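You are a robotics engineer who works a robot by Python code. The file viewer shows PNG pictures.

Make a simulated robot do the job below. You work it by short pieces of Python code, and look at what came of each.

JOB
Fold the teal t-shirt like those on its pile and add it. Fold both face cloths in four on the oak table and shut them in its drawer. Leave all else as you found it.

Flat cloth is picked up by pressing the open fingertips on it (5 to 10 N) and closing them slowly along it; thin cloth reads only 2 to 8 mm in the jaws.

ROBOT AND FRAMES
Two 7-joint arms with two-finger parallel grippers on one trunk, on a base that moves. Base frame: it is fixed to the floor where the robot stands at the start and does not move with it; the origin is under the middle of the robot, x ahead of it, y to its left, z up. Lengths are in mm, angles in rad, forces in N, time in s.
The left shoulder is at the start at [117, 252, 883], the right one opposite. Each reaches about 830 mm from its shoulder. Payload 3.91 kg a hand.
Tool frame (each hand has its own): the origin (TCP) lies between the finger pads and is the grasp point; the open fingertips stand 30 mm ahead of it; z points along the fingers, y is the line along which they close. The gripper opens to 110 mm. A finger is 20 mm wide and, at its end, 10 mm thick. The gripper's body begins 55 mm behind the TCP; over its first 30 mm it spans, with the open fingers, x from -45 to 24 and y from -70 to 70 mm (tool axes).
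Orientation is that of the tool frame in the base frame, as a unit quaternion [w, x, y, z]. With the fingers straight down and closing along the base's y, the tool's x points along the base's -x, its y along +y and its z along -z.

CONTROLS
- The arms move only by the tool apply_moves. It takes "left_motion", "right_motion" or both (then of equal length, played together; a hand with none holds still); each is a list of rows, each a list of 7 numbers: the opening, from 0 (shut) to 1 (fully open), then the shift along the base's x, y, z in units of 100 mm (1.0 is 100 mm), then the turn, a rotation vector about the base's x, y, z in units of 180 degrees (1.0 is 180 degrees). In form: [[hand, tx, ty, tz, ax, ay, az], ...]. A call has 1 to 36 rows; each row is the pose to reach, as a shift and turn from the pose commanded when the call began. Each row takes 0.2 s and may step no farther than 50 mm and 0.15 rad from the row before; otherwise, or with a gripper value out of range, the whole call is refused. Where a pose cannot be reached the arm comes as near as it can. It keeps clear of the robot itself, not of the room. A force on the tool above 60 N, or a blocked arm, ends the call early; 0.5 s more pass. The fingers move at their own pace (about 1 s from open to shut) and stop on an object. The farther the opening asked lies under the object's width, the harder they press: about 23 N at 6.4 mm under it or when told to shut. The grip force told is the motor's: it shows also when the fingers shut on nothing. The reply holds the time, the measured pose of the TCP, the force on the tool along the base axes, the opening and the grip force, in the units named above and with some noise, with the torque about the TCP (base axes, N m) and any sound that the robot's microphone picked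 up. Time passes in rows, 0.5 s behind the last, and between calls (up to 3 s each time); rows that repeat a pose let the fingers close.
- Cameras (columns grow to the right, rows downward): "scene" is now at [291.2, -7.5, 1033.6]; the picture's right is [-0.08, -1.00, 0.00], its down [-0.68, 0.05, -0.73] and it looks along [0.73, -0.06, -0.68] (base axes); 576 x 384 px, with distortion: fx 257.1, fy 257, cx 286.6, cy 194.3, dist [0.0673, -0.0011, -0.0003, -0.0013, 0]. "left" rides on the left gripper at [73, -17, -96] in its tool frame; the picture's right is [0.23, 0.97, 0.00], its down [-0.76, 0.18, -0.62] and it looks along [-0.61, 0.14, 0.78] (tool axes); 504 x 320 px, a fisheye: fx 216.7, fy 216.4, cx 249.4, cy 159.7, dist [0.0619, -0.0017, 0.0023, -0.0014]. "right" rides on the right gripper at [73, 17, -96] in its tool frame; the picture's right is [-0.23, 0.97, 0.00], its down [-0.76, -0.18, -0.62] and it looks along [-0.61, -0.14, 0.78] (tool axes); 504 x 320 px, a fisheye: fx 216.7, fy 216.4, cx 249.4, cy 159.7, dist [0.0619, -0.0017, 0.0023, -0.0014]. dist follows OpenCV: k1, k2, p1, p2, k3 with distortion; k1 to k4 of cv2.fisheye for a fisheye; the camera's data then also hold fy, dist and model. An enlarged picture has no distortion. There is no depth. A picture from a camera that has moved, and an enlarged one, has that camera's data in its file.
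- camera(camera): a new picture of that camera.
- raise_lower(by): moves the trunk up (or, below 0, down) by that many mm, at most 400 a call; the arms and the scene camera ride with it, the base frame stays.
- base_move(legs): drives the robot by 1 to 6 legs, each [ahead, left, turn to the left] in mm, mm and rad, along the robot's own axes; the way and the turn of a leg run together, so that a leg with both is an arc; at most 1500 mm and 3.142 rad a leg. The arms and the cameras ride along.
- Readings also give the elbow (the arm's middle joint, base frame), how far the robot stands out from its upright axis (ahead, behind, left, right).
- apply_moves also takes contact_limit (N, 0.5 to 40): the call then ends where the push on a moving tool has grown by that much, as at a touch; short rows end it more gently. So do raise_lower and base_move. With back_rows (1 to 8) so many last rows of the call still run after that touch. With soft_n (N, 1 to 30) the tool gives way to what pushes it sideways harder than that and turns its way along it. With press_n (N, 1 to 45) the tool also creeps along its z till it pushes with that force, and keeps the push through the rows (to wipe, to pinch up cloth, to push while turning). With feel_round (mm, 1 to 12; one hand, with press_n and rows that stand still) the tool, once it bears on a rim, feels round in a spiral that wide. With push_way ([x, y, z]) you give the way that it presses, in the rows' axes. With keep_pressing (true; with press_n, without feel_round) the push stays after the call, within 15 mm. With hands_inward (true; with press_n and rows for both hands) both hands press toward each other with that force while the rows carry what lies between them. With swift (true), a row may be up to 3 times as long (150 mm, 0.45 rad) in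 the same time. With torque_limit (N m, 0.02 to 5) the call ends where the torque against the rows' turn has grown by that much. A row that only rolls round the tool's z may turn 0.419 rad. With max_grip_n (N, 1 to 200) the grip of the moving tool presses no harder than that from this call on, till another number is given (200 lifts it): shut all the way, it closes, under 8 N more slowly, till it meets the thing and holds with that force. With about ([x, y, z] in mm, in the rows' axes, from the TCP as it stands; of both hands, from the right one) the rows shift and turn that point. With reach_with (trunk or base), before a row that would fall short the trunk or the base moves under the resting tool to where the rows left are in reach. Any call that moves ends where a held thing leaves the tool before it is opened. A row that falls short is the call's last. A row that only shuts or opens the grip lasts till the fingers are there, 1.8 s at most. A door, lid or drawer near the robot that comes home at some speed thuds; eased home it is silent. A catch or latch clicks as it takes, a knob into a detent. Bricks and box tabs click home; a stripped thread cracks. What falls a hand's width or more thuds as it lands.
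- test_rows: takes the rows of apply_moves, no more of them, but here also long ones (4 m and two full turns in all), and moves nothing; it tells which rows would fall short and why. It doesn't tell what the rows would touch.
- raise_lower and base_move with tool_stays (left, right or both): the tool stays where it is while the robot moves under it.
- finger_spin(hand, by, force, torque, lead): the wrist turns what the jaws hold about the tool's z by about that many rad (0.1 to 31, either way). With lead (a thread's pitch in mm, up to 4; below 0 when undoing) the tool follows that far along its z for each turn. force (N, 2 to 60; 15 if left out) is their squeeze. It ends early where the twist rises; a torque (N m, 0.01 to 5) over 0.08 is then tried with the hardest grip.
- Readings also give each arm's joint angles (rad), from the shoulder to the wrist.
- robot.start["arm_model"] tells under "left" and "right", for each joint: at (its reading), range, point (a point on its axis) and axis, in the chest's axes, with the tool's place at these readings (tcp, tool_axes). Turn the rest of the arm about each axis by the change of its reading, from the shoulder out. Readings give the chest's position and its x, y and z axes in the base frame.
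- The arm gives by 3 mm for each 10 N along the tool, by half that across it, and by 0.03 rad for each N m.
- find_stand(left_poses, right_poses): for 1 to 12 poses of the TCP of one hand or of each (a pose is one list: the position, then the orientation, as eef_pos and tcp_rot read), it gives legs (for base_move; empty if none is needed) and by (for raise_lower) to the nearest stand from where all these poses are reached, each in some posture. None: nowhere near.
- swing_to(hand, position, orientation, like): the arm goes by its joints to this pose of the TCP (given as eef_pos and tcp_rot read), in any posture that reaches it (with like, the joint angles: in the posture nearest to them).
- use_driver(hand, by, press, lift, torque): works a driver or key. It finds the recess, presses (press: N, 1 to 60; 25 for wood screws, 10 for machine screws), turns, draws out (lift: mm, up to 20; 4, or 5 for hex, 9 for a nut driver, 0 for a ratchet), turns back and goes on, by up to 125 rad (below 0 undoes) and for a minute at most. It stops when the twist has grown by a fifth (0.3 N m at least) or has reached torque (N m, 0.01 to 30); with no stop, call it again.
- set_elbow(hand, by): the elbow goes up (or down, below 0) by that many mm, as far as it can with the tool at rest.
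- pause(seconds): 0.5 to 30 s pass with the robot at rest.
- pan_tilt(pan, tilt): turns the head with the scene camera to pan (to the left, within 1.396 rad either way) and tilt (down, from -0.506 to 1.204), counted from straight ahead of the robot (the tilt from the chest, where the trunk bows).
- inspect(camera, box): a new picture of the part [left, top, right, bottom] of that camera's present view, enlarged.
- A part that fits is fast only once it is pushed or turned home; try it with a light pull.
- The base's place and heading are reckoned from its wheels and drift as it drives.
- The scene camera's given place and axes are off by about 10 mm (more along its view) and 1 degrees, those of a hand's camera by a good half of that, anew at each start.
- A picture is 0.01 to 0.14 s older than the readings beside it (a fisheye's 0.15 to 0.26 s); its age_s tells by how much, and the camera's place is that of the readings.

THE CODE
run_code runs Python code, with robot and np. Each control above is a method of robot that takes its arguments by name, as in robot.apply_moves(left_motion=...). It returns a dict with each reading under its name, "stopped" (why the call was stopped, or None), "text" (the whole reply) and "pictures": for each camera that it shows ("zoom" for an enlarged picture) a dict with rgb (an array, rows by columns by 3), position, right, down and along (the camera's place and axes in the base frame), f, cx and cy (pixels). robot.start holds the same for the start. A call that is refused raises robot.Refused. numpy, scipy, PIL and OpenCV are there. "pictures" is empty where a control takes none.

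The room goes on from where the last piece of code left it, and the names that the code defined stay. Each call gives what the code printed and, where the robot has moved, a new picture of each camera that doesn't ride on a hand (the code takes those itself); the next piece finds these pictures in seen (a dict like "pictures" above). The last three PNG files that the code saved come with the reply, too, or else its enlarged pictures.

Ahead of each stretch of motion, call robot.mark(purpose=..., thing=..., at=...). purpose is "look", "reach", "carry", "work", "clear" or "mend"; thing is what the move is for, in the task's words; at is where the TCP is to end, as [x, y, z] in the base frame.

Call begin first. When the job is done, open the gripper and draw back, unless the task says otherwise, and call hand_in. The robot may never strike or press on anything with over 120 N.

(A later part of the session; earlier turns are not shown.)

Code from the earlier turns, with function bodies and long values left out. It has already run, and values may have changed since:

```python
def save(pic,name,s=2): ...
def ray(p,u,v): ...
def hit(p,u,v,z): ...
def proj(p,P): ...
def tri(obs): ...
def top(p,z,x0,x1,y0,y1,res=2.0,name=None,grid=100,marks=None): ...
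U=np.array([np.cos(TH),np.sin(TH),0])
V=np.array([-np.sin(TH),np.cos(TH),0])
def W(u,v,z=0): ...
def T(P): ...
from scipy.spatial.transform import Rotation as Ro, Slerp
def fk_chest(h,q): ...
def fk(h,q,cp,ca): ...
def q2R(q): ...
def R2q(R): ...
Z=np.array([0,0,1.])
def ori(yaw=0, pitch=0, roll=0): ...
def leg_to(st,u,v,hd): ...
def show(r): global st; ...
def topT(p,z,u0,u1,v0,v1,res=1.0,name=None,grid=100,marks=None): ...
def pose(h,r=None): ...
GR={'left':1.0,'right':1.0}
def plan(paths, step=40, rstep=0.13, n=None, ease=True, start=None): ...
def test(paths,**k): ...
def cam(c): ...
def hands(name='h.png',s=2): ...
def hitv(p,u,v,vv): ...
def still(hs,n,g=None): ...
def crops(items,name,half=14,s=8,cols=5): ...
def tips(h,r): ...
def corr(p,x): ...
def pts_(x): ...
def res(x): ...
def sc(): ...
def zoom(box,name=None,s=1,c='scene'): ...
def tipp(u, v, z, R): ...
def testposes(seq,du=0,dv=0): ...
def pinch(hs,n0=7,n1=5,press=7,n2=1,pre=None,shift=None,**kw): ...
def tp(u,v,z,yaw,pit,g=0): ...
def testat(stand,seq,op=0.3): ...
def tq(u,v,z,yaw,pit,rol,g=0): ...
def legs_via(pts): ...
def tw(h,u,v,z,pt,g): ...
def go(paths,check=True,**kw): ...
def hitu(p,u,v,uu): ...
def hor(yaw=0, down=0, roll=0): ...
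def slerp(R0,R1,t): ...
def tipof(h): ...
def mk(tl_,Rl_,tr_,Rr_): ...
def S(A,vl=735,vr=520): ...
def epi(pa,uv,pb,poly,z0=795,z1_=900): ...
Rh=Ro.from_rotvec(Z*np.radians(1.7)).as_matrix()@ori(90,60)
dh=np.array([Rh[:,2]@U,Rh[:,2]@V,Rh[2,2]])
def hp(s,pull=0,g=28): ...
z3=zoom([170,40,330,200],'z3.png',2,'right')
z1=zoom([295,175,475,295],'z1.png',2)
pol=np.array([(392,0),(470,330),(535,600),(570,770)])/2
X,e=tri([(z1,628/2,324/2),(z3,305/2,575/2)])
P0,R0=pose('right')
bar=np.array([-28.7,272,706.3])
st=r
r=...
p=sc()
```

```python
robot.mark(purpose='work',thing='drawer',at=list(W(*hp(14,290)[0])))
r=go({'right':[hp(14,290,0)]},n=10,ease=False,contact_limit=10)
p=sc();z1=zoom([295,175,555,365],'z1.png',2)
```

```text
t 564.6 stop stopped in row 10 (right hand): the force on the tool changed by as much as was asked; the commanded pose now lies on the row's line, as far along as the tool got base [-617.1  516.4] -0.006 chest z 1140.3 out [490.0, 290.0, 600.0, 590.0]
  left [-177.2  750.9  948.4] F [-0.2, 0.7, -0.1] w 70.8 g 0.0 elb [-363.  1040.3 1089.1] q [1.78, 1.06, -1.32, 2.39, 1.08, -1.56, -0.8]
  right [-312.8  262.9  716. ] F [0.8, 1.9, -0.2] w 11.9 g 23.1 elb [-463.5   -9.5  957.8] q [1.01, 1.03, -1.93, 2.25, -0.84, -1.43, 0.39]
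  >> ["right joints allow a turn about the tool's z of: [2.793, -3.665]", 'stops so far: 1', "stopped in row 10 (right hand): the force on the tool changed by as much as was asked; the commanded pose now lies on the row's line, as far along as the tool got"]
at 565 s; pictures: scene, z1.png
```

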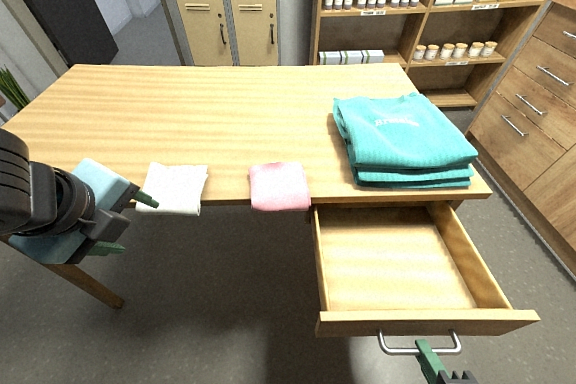

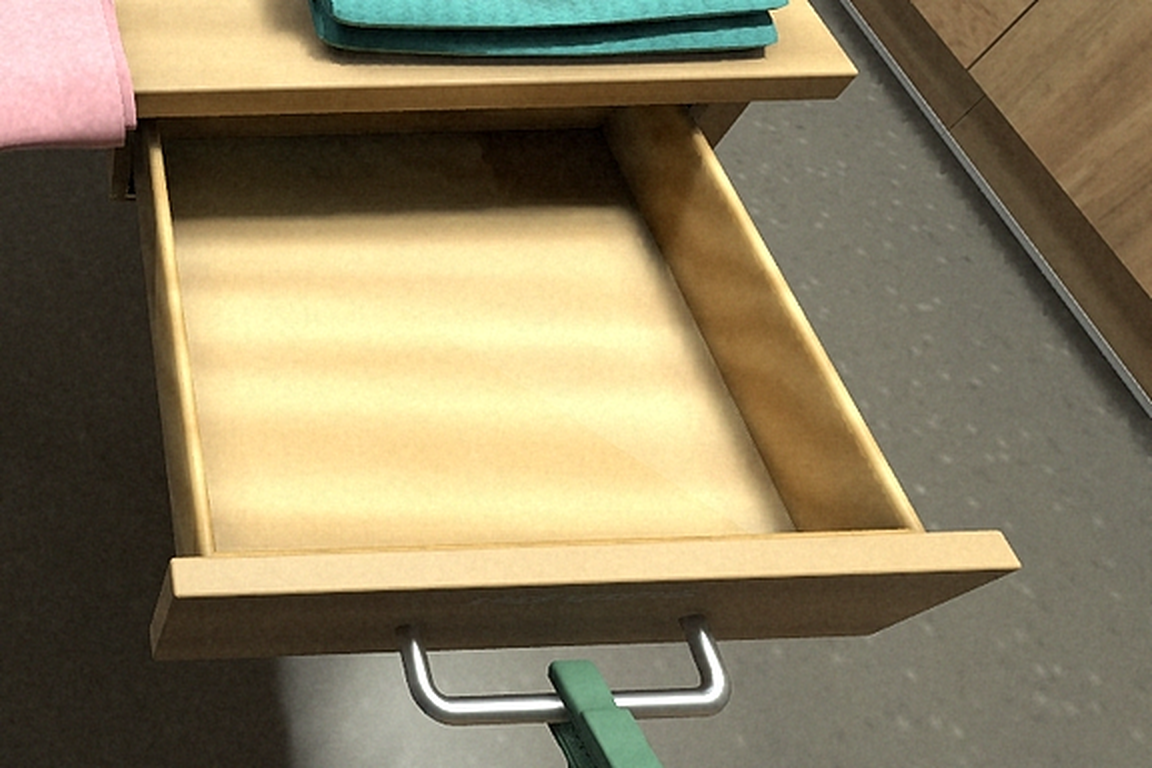

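```python
print('front top',hitu(z1,173/2,597/2,-272),hitu(z1,1019/2,567/2,-261),'bottom',hitu(z1,155/2,659/2,-272),hitu(z1,870/2,634/2,-261))
print('front back edge',T(hit(z1,172/2,558/2,768)),T(hit(z1,1001/2,531/2,768)))
for z in (745,755,765): print(z,'walls top inner',T(hit(z1,213/2,555/2,z)),T(hit(z1,157/2,120/2,z)),T(hit(z1,908/2,529/2,z)),T(hit(z1,688/2,108/2,z)))
for z in (650,660,670,680): print(z,'floor',T(hit(z1,795/2,529/2,z)),T(hit(z1,607/2,128/2,z)),T(hit(z1,165/2,139/2,z)))
print(T(z1['position']))
```

```text
front top [-272.   457.2  790.7] [-261.    94.4  790.4] bottom [-272.   455.7  682.4] [-261.    92.4  679.6]
front back edge [-249.6  453.5  768. ] [-239.    73.6  768. ]
745 walls top inner [-241.5  431.2  745. ] [ 21.  437.3 745. ] [-230.6   97.4  745. ] [ 29.5  97.8 745. ]
755 walls top inner [-244.5  432.8  755. ] [ 13.  438.8 755. ] [-233.8  105.3  755. ] [ 21.4 105.7 755. ]
765 walls top inner [-247.5  434.4  765. ] [  5.  440.3 765. ] [-237.   113.2  765. ] [ 13.2 113.6 765. ]
650 floor [-200.    85.9  650. ] [ 88.   90.3 650. ] [ 78.9 418.9 650. ]
660 floor [-203.2   92.8  660. ] [ 80.1  97.1 660. ] [ 71.2 420.4 660. ]
670 floor [-206.4   99.7  670. ] [ 72.3 103.9 670. ] [ 63.5 422.  670. ]
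680 floor [-209.6  106.5  680. ] [ 64.4 110.8 680. ] [ 55.8 423.5 680. ]
[-399.3  514.7 1271.8]
at 565 s; pictures: none, as the robot has not moved
```

```python
z1=zoom([125,150,325,230],'z1.png',2)
pull=np.linalg.norm(T(pose('right')[0])[:2]-np.array(hp(14,0)[0])[:2]);print(pull)
for nm,pts in [('w',[(137,210),(199,215)]),('p',[(252,208),(309,209)])]: print(nm,[T(hit(p,a,b,805)) for a,b in pts])
robot.mark(purpose='clear',thing='drawer',at=list(W(*hp(-22,pull)[0])))
r=go({'right':[hp(14,pull,32)]},n=2,quiet=True)
vw,vp=790,545
P={'right':[hp(-22,pull-3,34),tq(-320,300,830,90,55,0,55),tq(-190,470,860,90,68,0,70),tq(-85,vp,812,90,82,0,72)],
   'left':[tq(-170,755,920,245,32,0,70),tq(-160,765,895,255,48,0,70),tq(-130,780,850,265,68,0,72),tq(-92,vw,812,270,82,0,72)]}
robot.mark(purpose='reach',thing='both face cloths',at=list(W(-45,vp,815)))
r=go(P)
p=sc();l,r_=hands()
z1=zoom([115,150,335,240],'z1.png',2)
```

```text
270.3942778288572
w [array([-41.9, 848.2, 805. ]), array([-57. , 709.6, 805. ])]
p [array([-38. , 593.9, 805. ]), array([-41.4, 463.6, 805. ])]
Traceback (most recent call last):
  File "code171", line 10, in <module>
    r=go(P)
  File "code86", line 7, in go
    if 'every row is in reach' not in t: raise RuntimeError(t)
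                                         ^^^^^^^^^^^^^^^^^^^^^
RuntimeError: left hand would fall short: row 4, 5, 6, 7, 8, 9, 10, 11 (row 4: joint 4 at its end (1 is at the shoulder); short by 7.0 mm and 0.07 rad; another posture of the arm reaches the last pose; with reach_with the robot looks for a place from which the rows are in reach)
right hand would fall short: row 4, 5, 6, 7, 8, 9, 10, 11 (row 4: joint 4 at its end (1 is at the shoulder); short by 3.0 mm and 0.0 rad; another posture of the arm reaches the last pose; with reach_with the robot looks for a place from which the rows are in reach)
at 566 s; pictures: scene, z1.png
```

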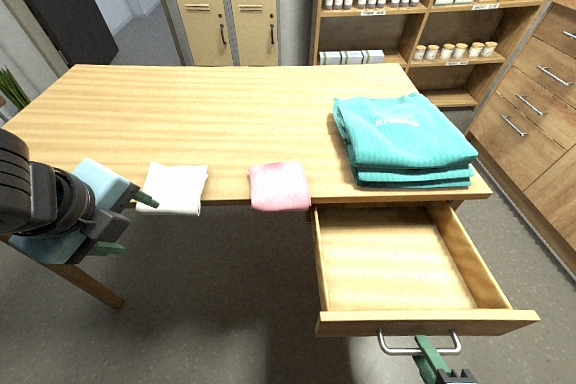

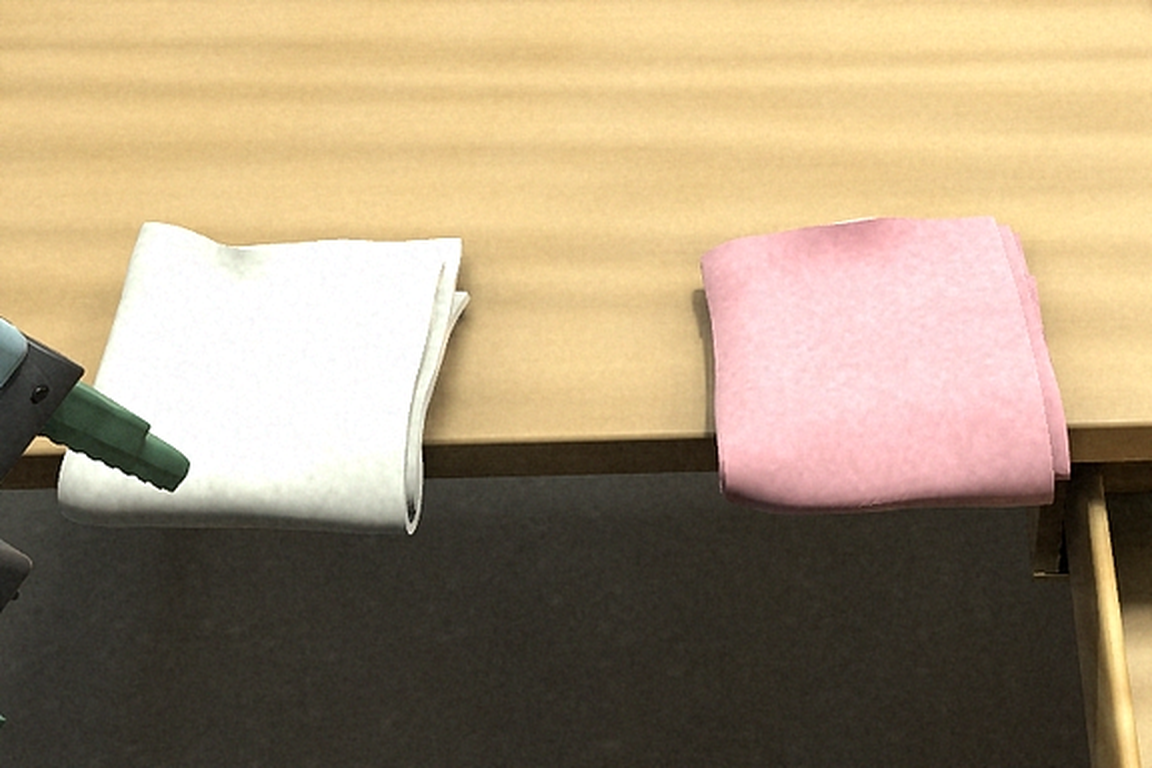

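```python
vw,vp=782,531
def ok(P):
    o=plan(P);t=robot.test_rows(**{h+'_motion':v for h,v in o.items()})['text'];return len(next(iter(o.values()))),t[:170]
for mid in [[tq(-318,275,790,92,72,0,40),tq(-270,300,815,92,80,0,50),tq(-170,440,830,90,80,0,66)],
            [tq(-322,275,770,92,70,0,40),tq(-285,290,805,92,75,0,50),tq(-170,400,835,90,72,0,66)],
            [tq(-322,240,770,92,70,0,40),tq(-285,200,810,92,75,0,50),tq(-160,380,840,90,72,0,66)],
            [tq(-322,265,760,92,80,0,34),tq(-290,270,800,92,88,0,34),tq(-160,380,840,90,85,0,50)]]:
    print(ok({'right':[hp(-22,pull-3,34)]+mid+[tq(-85,vp,812,90,82,0,72)]}))
for mid in [[tq(-130,760,900,245,35,0,70),tq(-95,770,860,255,55,0,70)],[tq(-120,760,890,245,30,0,70),tq(-90,775,840,260,55,0,70)]]:
    print(ok({'left':mid+[tq(-88,vw,812,270,82,0,72)]}))
```

```text
(14, 'every row is in reach')
(14, 'every row is in reach')
(17, 'every row is in reach')
(17, 'every row is in reach')
(11, 'every row is in reach')
(11, 'every row is in reach')
at 566 s; pictures: scene
```

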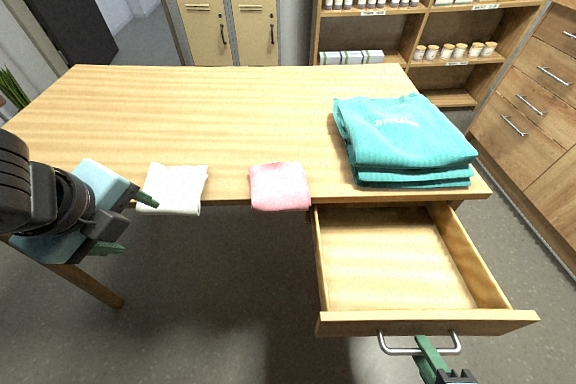

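```python
P={'right':[hp(-22,pull-3,34),tq(-322,272,775,92,70,0,40),tq(-290,288,815,92,76,0,46),tq(-215,350,842,91,78,0,56),tq(-130,480,838,90,79,0,66),tq(-85,vp,812,90,82,0,72)],
   'left':[tq(-158,752,918,240,25,0,70),tq(-145,756,910,242,29,0,70),tq(-130,760,900,245,35,0,70),tq(-108,766,878,251,46,0,70),tq(-95,773,845,260,63,0,70),tq(-92,vw,812,270,82,0,72)]}
robot.mark(purpose='reach',thing='both face cloths',at=list(W(-45,vp,815)))
r=go(P,step=32)
p=sc();l,r_=hands()
z1=zoom([115,150,335,240],'z1.png',2)
```

```text
t 570.3 stop None base [-616.7  516.4] -0.006 chest z 1140.8 out [540.0, 290.0, 590.0, 340.0]
  left [-122.1  781.6  816.1] F [0.1, 0.6, 0.2] w 70.8 g 0.0 elb [-431.8 1035.   971. ] q [1.08, 1.03, -1.47, 2.09, -0.81, -1.17, 0.33]
  right [-115.1  531.1  815.6] F [0.0, 1.8, -0.6] w 72.8 g 0.1 elb [-328.3  226.7  884.9] q [1.21, 0.19, -1.61, 1.7, -0.7, -1.54, 0.06]
  >> ["left joints allow a turn about the tool's z of: [3.665, -4.887]", "right joints allow a turn about the tool's z of: [3.316, -4.014]", 'stops so far: 1']
at 570 s; pictures: scene, h.png, z1.png
```

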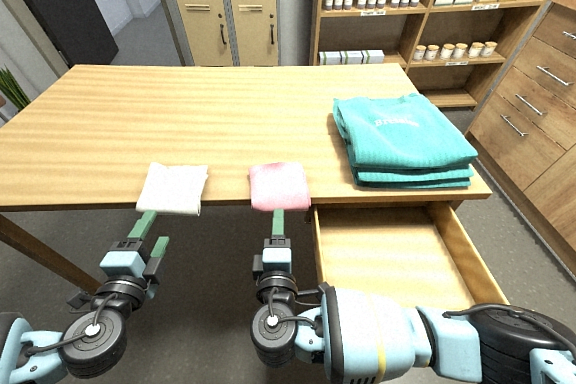

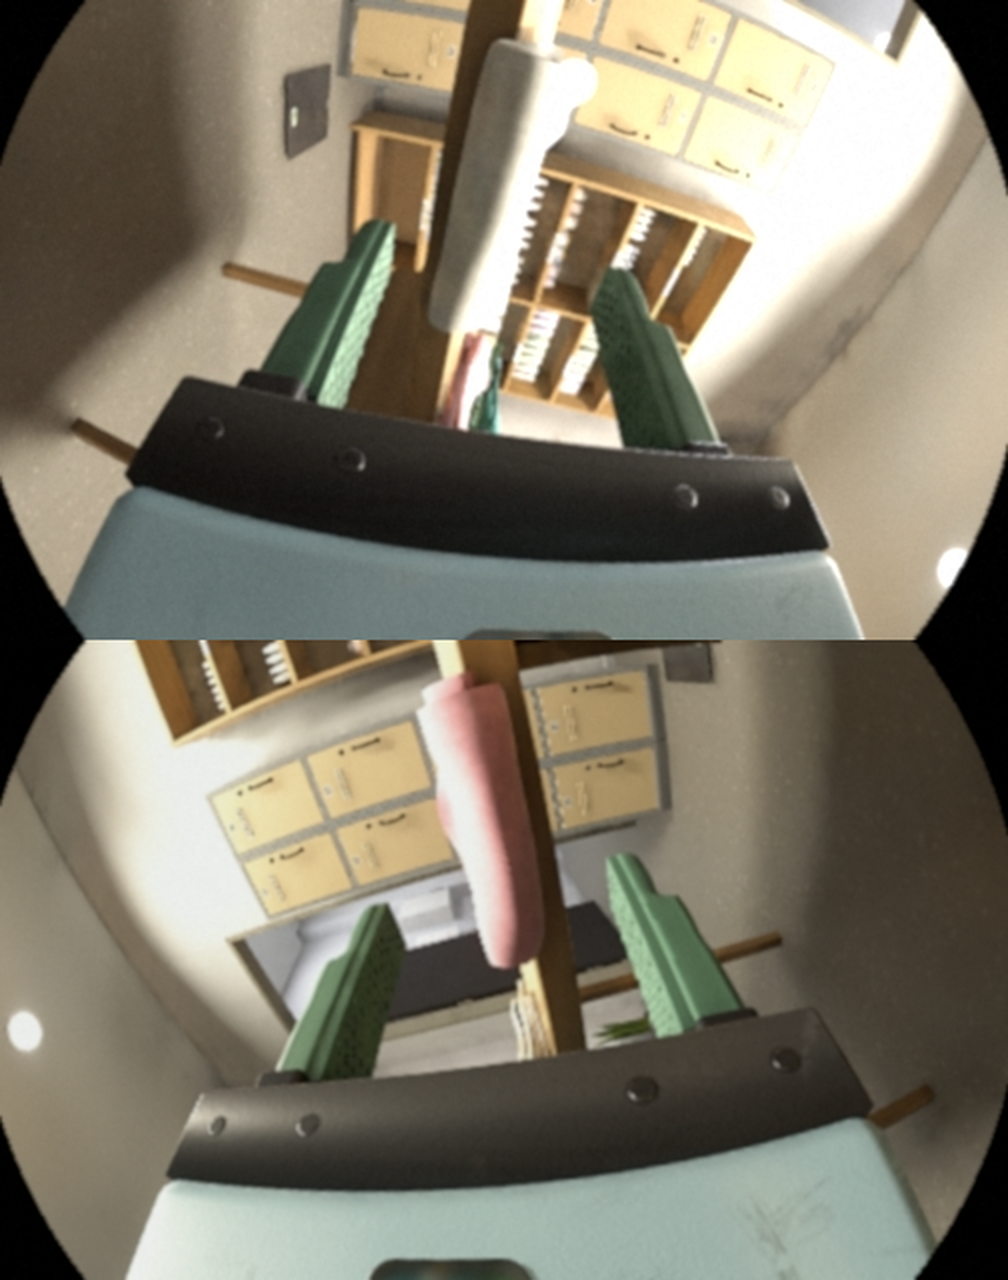

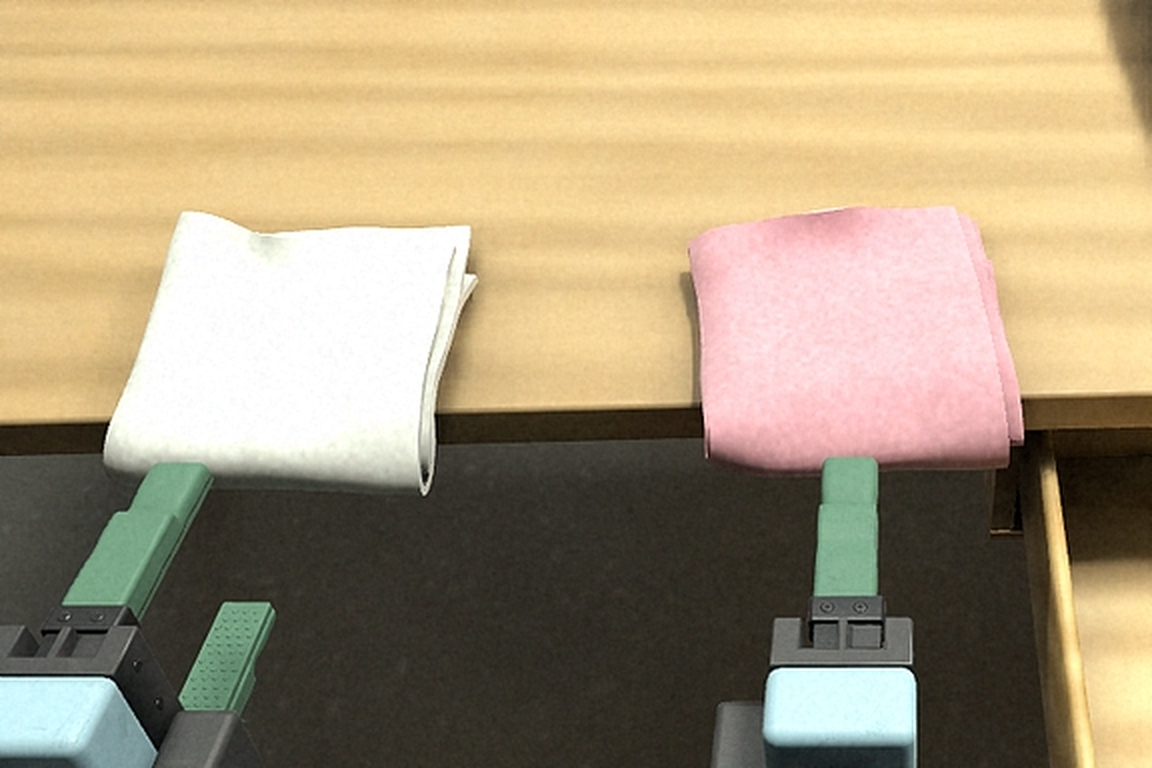

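```python
print('edge',[T(hit(z1,a/2,b/2,800)) for a,b in [(60,421),(470,411),(670,406),(1100,396)]])
for nm,a,c,b in [('wL',(105,455),l,(520,48)),('wR',(425,482),l,(452,330)),('pR',(1008,456),r_,(478,48)),('pL',(708,450),r_,(512,326)),('tipL',(185,464),l,(620,270)),('tipR',(851,458),r_,(380,265))]:
    X,e=tri([(z1,a[0]/2,a[1]/2),(c,b[0]/2,b[1]/2)]);print(nm,T(X),e)
for h,sg in (('left',1),('right',-1)):
    P0,R0=pose(h);print(h,T(P0+R0@np.array([0,sg*46,30])))
```

```text
edge [array([-14.5, 883.1, 800. ]), array([ -9.5, 702.8, 800. ]), array([ -6.9, 614.1, 800. ]), array([ -1.8, 421.9, 800. ])]
wL [-36.5 850.1 800. ] [array([5.7, 2.6]), array([ 5.1, -3.7])]
wR [-49.9 712.9 798.9] [array([1.5, 2. ]), array([ 1.7, -1.2])]
pR [-34.1 465.9 797.9] [array([-1.2,  0.1]), array([-0.6, -1.3])]
pL [-43.1 592.9 814.1] [array([-0.4,  0.3]), array([-0.2, -0.3])]
tipL [-80.2 784.9 854.8] [array([-0.6, -0.3]), array([-0.5,  0.3])]
tipR [-75.2 528.3 852.5] [array([ 3.3, -1.7]), array([2.1, 3.4])]
left [-85.8 781.6 857.3]
right [-79.1 531.1 857. ]
at 570 s; pictures: none, as the robot has not moved
```

```python
vw,vp=779,531
r=go({'left':[tq(-22,vw,808,270,82,0,66)],'right':[tq(-15,vp,808,90,82,0,66)]},step=25,quiet=True)
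r=go({'left':[tq(-20,vw,811,270,82,0,0)],'right':[tq(-12,vp,812,90,82,0,0)]},n=5,ease=False,hold=2)
if min(r['left_width'],r['right_width'])>8 and not r['stopped']:
    robot.mark(purpose='carry',thing='both face cloths',at=list(W(-140,190,725)))
    r=go({'left':[tq(-20,vw,860,270,76,0,0),tq(-60,vw,925,270,55,0,0)],'right':[tq(-12,vp,861,90,76,0,0),tq(-60,vp-10,925,90,55,0,0)]},step=22)
p=sc();l,r_=hands()
z1=zoom([95,120,335,260],'z1.png',2)
```

```text
t 573.3 stop None base [-616.7  516.4] -0.006 chest z 1140.4 out [610.0, 290.0, 570.0, 330.0]
  left [-49.7 779.3 815.1] F [-0.2, 0.7, 0.0] w 11.7 g 21.7 elb [-400.3 1013.   960.9] q [1.16, 0.92, -1.4, 1.89, -0.73, -1.03, 0.31]
  right [-42.  530.5 816. ] F [0.1, 1.6, -0.1] w 12.8 g 23.2 elb [-305.6  237.8  906.1] q [1.3, 0.16, -1.56, 1.51, -0.61, -1.37, 0.12]
  >> ["left joints allow a turn about the tool's z of: [3.84, -5.061]", "right joints allow a turn about the tool's z of: [3.316, -4.014]", 'stops so far: 1']
t 576.1 stop None base [-616.7  516.4] -0.006 chest z 1140.0 out [560.0, 290.0, 610.0, 350.0]
  left [-84.6 779.8 942.7] F [0.2, 0.8, -0.3] w 11.0 g 20.7 elb [-389.6 1051.  1058. ] q [1.57, 1.11, -1.31, 2.3, 0.39, -1.24, -0.26]
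  right [-84.5 520.9 942.2] F [-0.2, 0.6, -1.1] w 10.1 g 20.2 elb [-270.4  230.6  951.2] q [1.45, 0.18, -1.23, 1.94, 0.07, -1.77, -0.32]
  >> ["left joints allow a turn about the tool's z of: [3.316, -4.887]", "right joints allow a turn about the tool's z of: [2.269, -3.84]", 'stops so far: 1']
at 579 s; pictures: scene, h.png, z1.png
```

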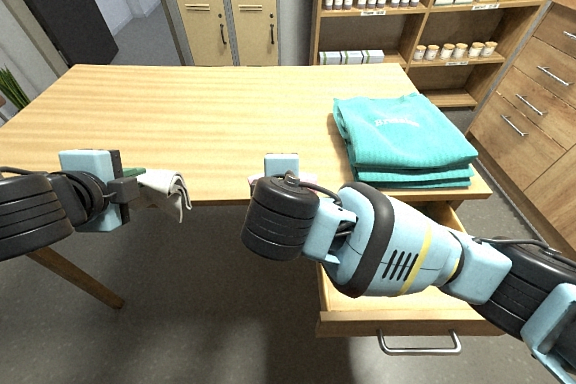

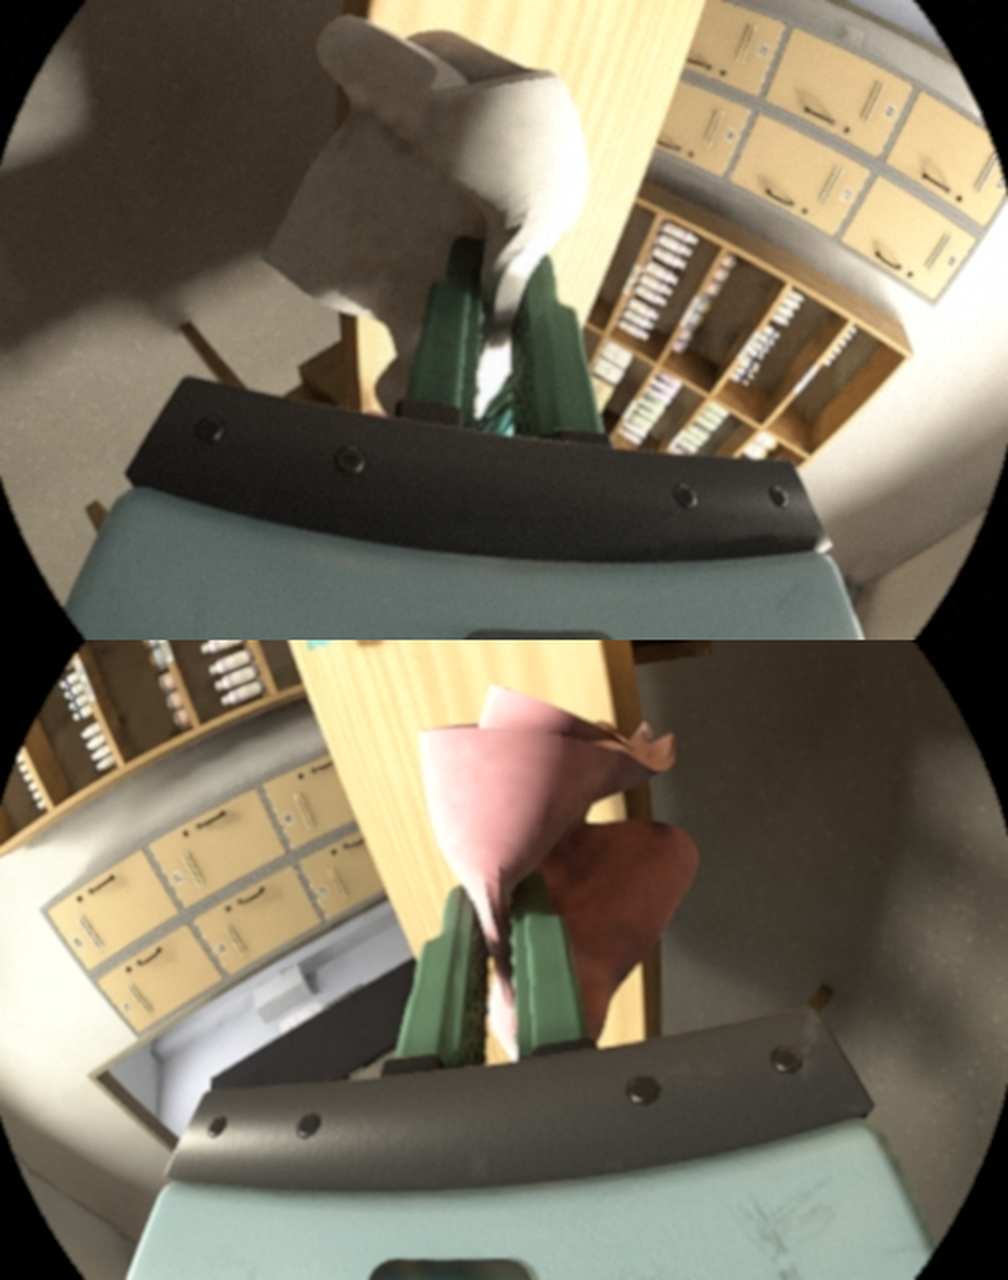

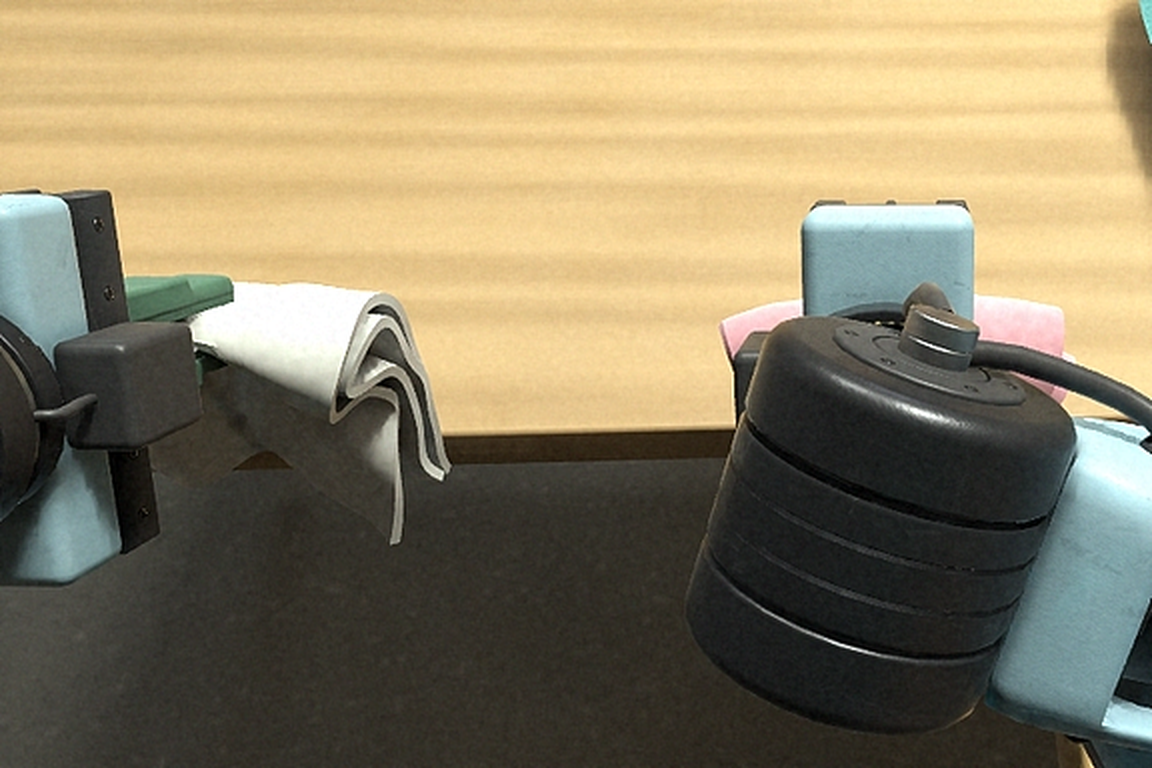

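```python
robot.mark(purpose='carry',thing='pink face cloth',at=list(W(-92,190,727)))
r=robot.base_move(legs=[leg_to(st,-617,275,0)]);st=r;show(r)
if not r['stopped']:
    r=go({'right':[tq(-130,225,915,90,28,0,0),tq(-200,188,850,91.7,5,0,0)],'left':[tq(-85,560,930,270,38,0,0),tq(-110,580,935,270,20,0,0)]},step=25)
p=sc();l,r_=hands();save(p,'s.png')
```

```text
t 582.0 stop None base [-614.4  272.1] 0.002 chest z 1140.2 out [560.0, 290.0, 610.0, 350.0]
  left [-86.3 538.3 941.9] F [0.1, 0.7, -0.3] w 11.0 g 20.3 elb [-391.5  807.7 1058. ] q [1.57, 1.11, -1.32, 2.3, 0.39, -1.24, -0.26]
  right [-85.3 280.3 942. ] F [-0.5, 1.2, -1.1] w 10.1 g 19.9 elb [-270.7  -11.3  951.2] q [1.45, 0.18, -1.24, 1.94, 0.07, -1.77, -0.32]
  >> ['stops so far: 1']
t 585.7 stop None base [-614.4  271.8] 0.002 chest z 1139.8 out [530.0, 290.0, 610.0, 450.0]
  left [-120.2  579.3  962.9] F [0.3, 0.7, -0.6] w 10.3 g 19.3 elb [-385.1  811.4 1097. ] q [1.79, 1.13, -1.23, 2.1, 1.25, -1.51, -0.63]
  right [-202.6  187.1  880.2] F [-0.6, -0.5, -0.7] w 9.9 g 19.3 elb [-272.8 -106.8  993.1] q [1.56, 0.47, -1.24, 2.08, 1.13, -1.85, -0.14]
  >> ["left joints allow a turn about the tool's z of: [2.269, -3.665]", "right joints allow a turn about the tool's z of: [3.142, -2.967]", 'stops so far: 1']
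at 587 s; pictures: scene, h.png, s.png
```

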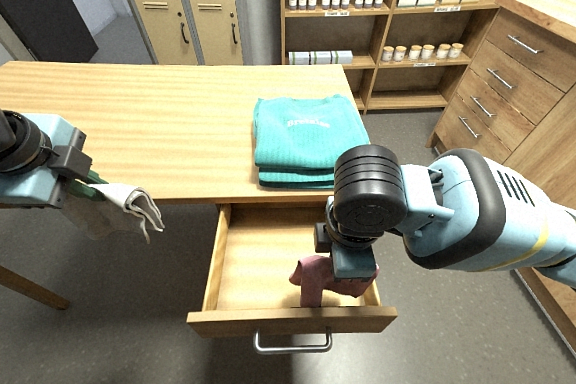

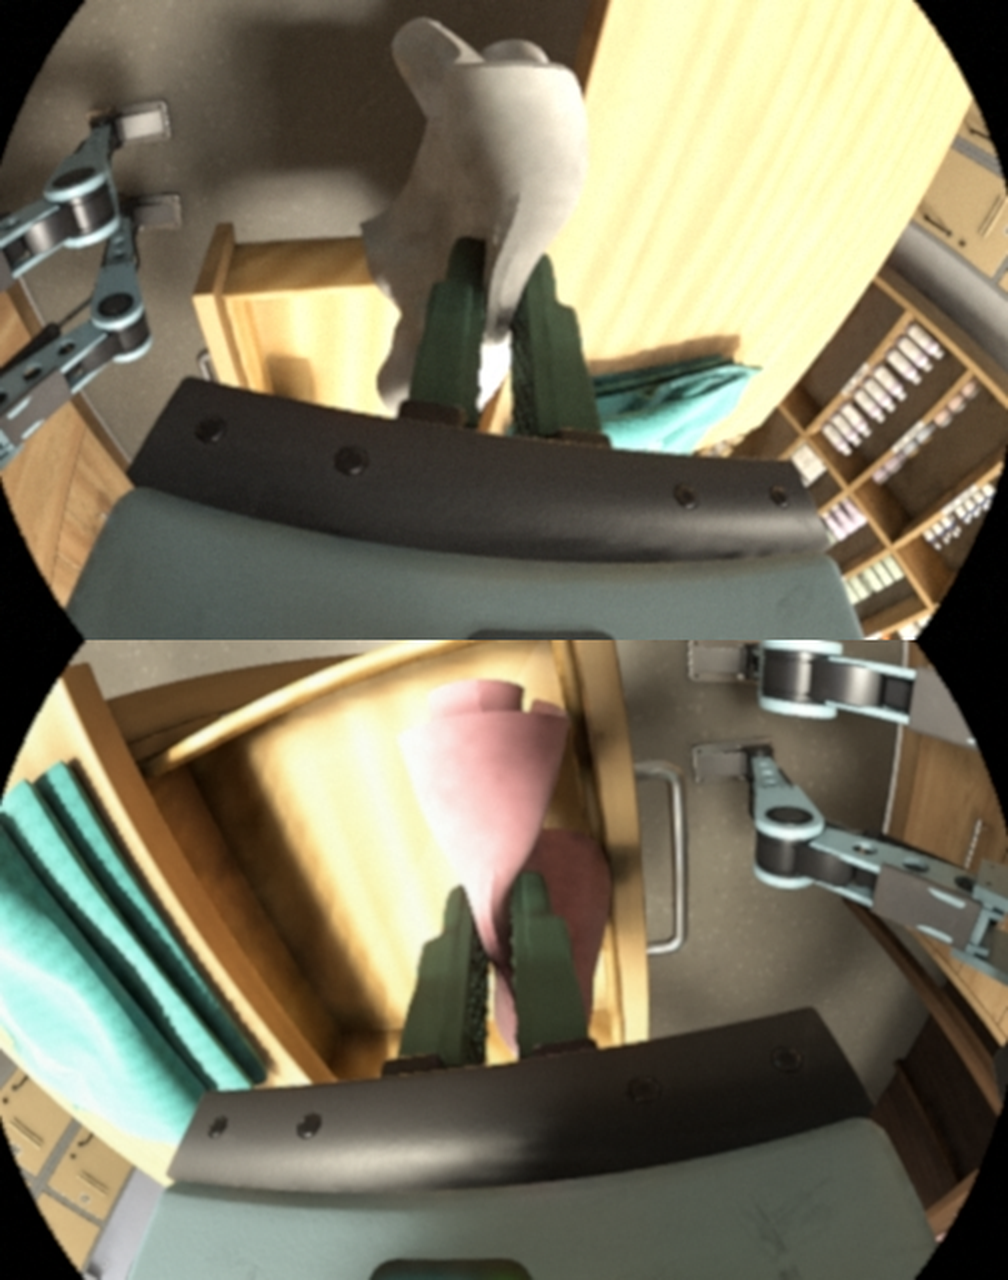

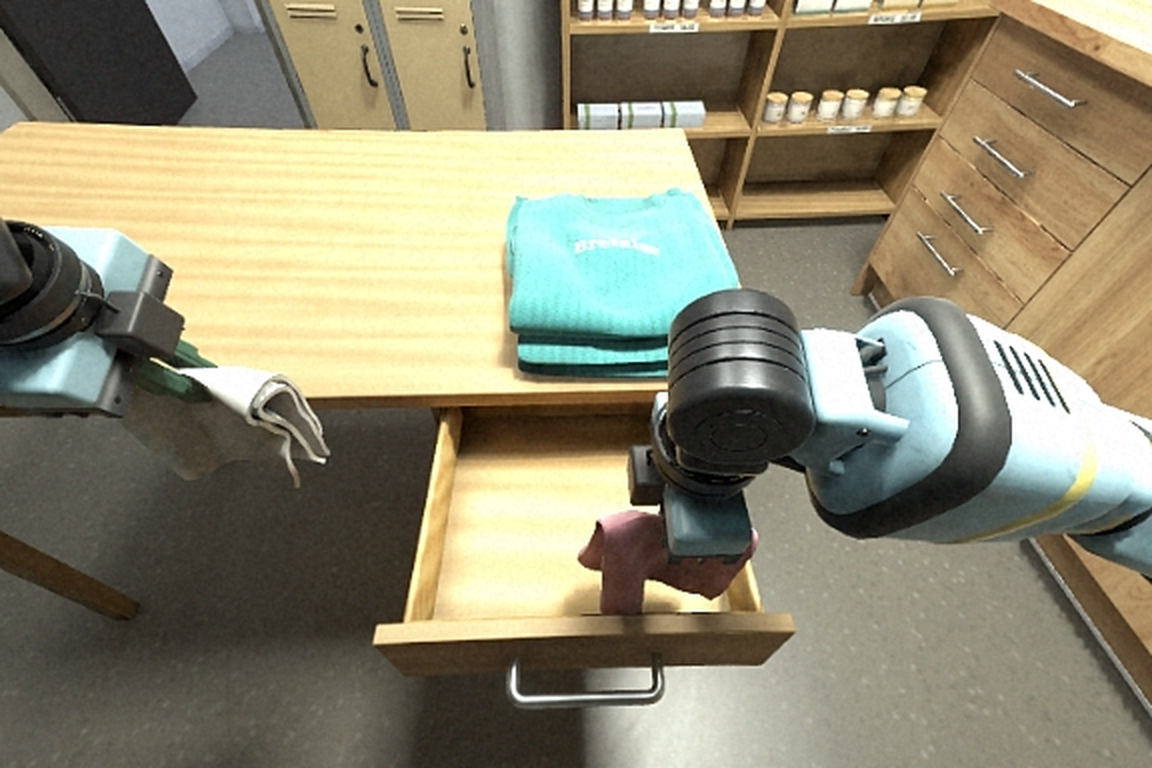

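```python
z1=zoom([180,190,410,345],'z1.png',2)
z3=zoom([80,0,340,240],'z3.png',2,'right')
```

```text
at 587 s; pictures: z1.png, z3.png
```

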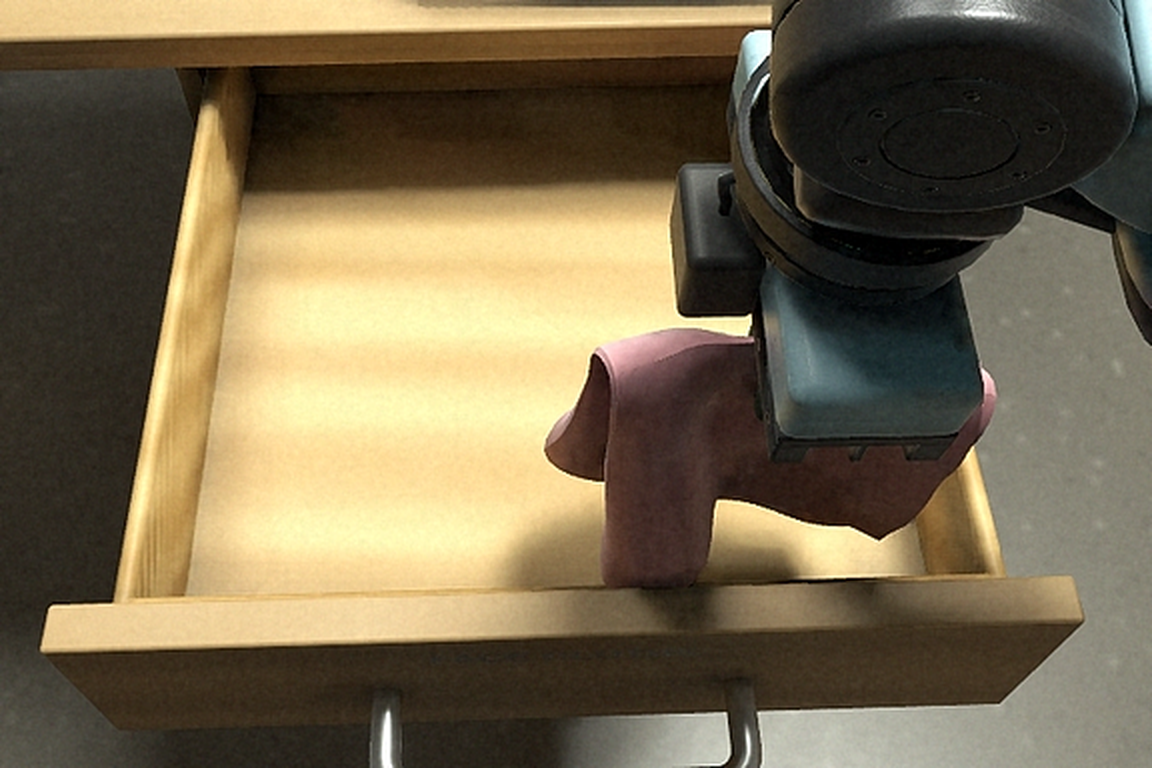

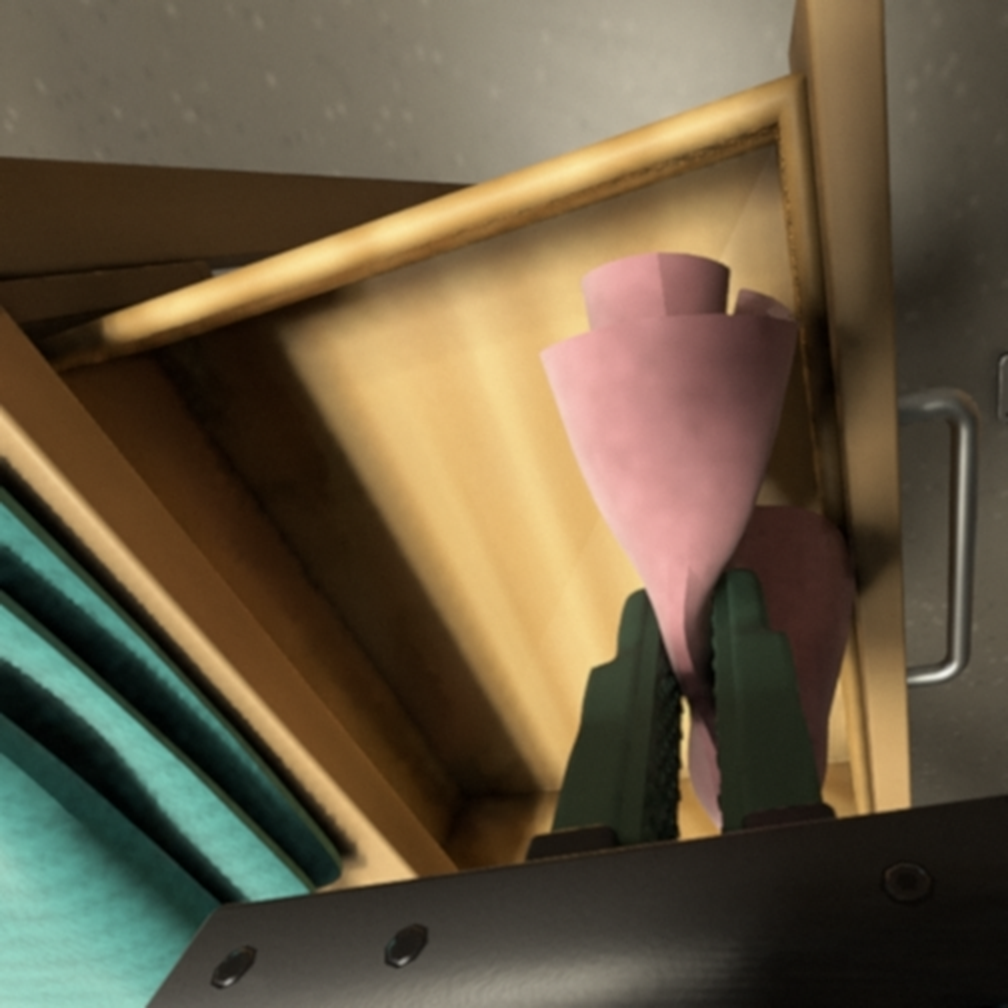

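```python
for nm,a,b in [('backLfloor',(256,95),(462,795)),('wallR top front',(998,575),(790,95)),('handleR',(745,690),(900,405)),('pink bulge',(650,585),(850,580))]:
    X,e=tri([(z1,a[0]/2,a[1]/2),(z3,b[0]/2,b[1]/2)]);print(nm,T(X),e)
for z in (655,665,675): print(z,'floor',T(hit(z1,187/2,595/2,z)),T(hit(z1,926/2,575/2,z)),T(hit(z3,165/2,352/2,z)),T(hit(z3,560/2,793/2,z)))
for z in (750,760): print(z,'top',T(hit(z1,128/2,598/2,z)),T(hit(z1,988/2,575/2,z)),T(hit(z3,778/2,122/2,z)),T(hit(z3,400/2,252/2,z)),T(hit(z3,848/2,780/2,z)))
print('edge',T(hit(z1,100/2,38/2,800)),T(hit(z1,760/2,26/2,800)),T(hit(z3,5/2,418/2,800)),T(hit(z3,410/2,872/2,800)))
```

```text
backLfloor [ 60.9 435.4 672.5] [array([ 0.1, -0.3]), array([ 0.2, -0.1])]
wallR top front [-234.9   95.2  755.4] [array([0.2, 0.1]), array([-0.1,  0.4])]
handleR [-267.8  189.   716.6] [array([2.5, 2.6]), array([-2.4,  2.9])]
pink bulge [-243.1  230.4  770.8] [array([-0.3, -0.6]), array([ 0.5, -0.4])]
655 floor [-212.1  430.9  655. ] [-202.7   93.9  655. ] [ 79.1 112.9 655. ] [ -9.8 460.7 655. ]
665 floor [-215.1  428.3  665. ] [-205.9   96.8  665. ] [ 69.6 112.9 665. ] [-16.5 449.9 665. ]
675 floor [-218.2  425.7  675. ] [-209.1   99.7  675. ] [ 60.1 112.9 675. ] [-23.3 439.  675. ]
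750 top [-242.2  428.8  750. ] [-233.1   97.3  750. ] [-231.5   99.1  750. ] [-112.   104.1  750. ] [-238.3  364.3  750. ]
760 top [-245.2  425.8  760. ] [-236.3  100.7  760. ] [-231.2   99.8  760. ] [-117.   104.5  760. ] [-237.7  353.2  760. ]
edge [ -3.7 479.5 800. ] [  4.1 165.7 800. ] [  7.  118.9 800. ] [  0.1 357.4 800. ]
at 587 s; pictures: none, as the robot has not moved
```

```python
vp=189
r=go({'right':[tq(-199,vp,805,91.7,4,0,0),tq(-190,vp,775,91.7,2,0,0),tq(-160,vp+1,756,91.7,0,0,0),tq(-122,vp+2,726,91.7,0,0,0),tq(-92,vp+3,703,91.7,0,0,0)]},step=18)
p=sc()
z1=zoom([180,190,410,345],'z1.png',2)
z3=zoom([140,0,400,240],'z3.png',2,'right')
```

```text
t 590.3 stop None base [-614.4  271.8] 0.002 chest z 1140.8 out [580.0, 290.0, 610.0, 400.0]
  left [-120.2  579.4  962.9] F [0.0, 0.6, -0.8] w 10.3 g 19.4 elb [-385.   811.4 1098. ] q [1.78, 1.13, -1.23, 2.1, 1.25, -1.51, -0.63]
  right [-92.7 192.1 733. ] F [-1.6, -0.2, 1.3] w 10.1 g 20.2 elb [-271.3  -56.9  966.1] q [1.49, 0.32, -1.38, 1.38, 1.06, -1.48, -0.57]
  >> ["right joints allow a turn about the tool's z of: [4.363, -2.443]", 'stops so far: 1']
at 590 s; pictures: scene, z1.png, z3.png
```

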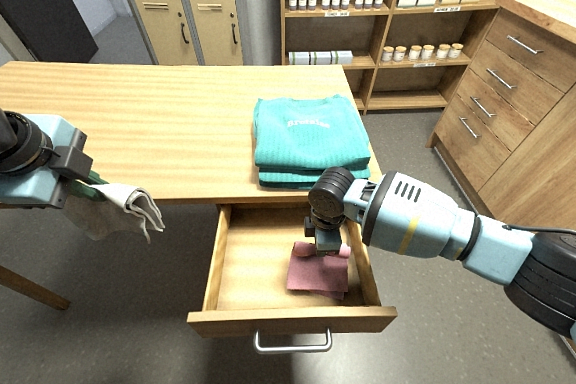

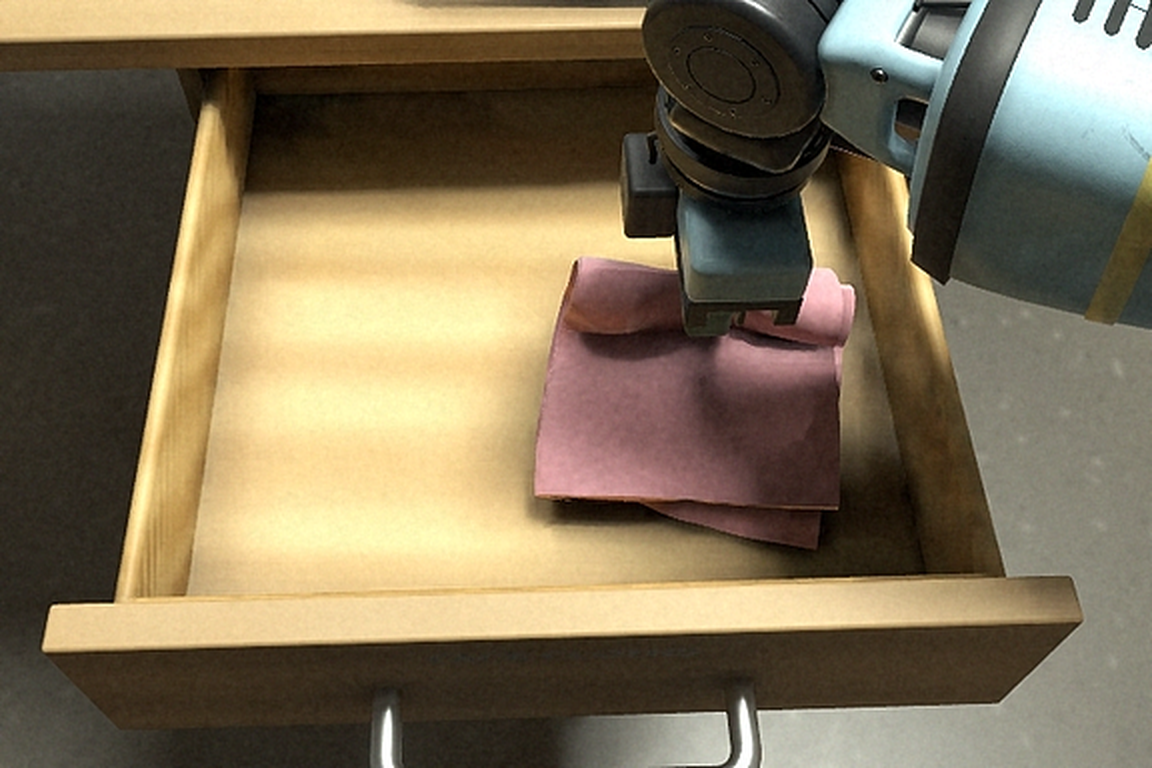

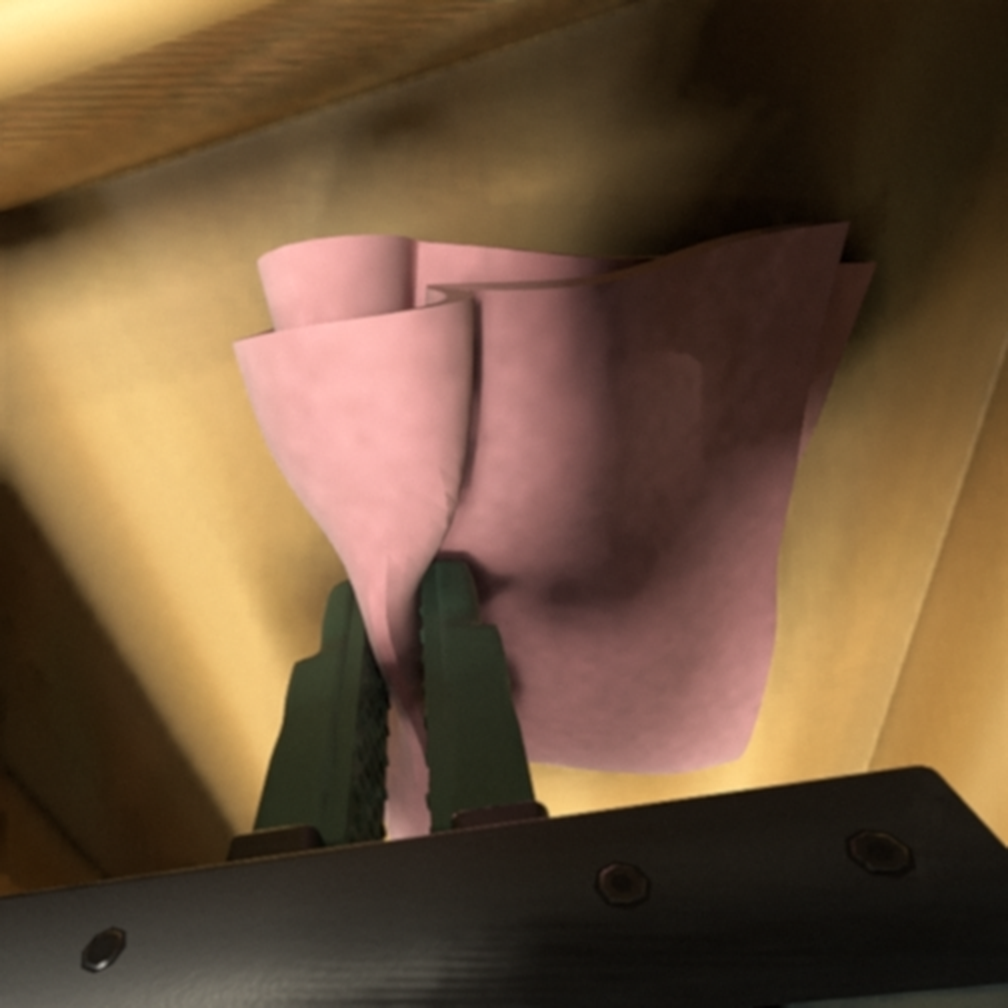

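```python
robot.mark(purpose='clear',thing='pink face cloth',at=list(W(-150,100,900)))
r=go({'right':[tq(-90,vp+3,714,91.7,0,0,70)]},n=4,ease=False)
p=sc()
z1=zoom([180,190,410,345],'z1.png',2)
z3=zoom([140,0,400,240],'z3.png',2,'right')
```

```text
t 591.7 stop None base [-614.4  271.8] 0.002 chest z 1140.8 out [580.0, 290.0, 610.0, 400.0]
  left [-120.3  579.3  962.9] F [0.0, 0.6, -0.7] w 10.3 g 19.2 elb [-385.   811.4 1098. ] q [1.78, 1.13, -1.23, 2.1, 1.25, -1.51, -0.63]
  right [-88.9 191.7 743.6] F [-0.8, -0.5, -0.5] w 70.0 g 0.0 elb [-268.1  -57.2  970. ] q [1.51, 0.31, -1.37, 1.38, 1.06, -1.5, -0.57]
  >> ["right joints allow a turn about the tool's z of: [4.363, -2.443]", 'stops so far: 1']
at 592 s; pictures: scene, z1.png, z3.png
```

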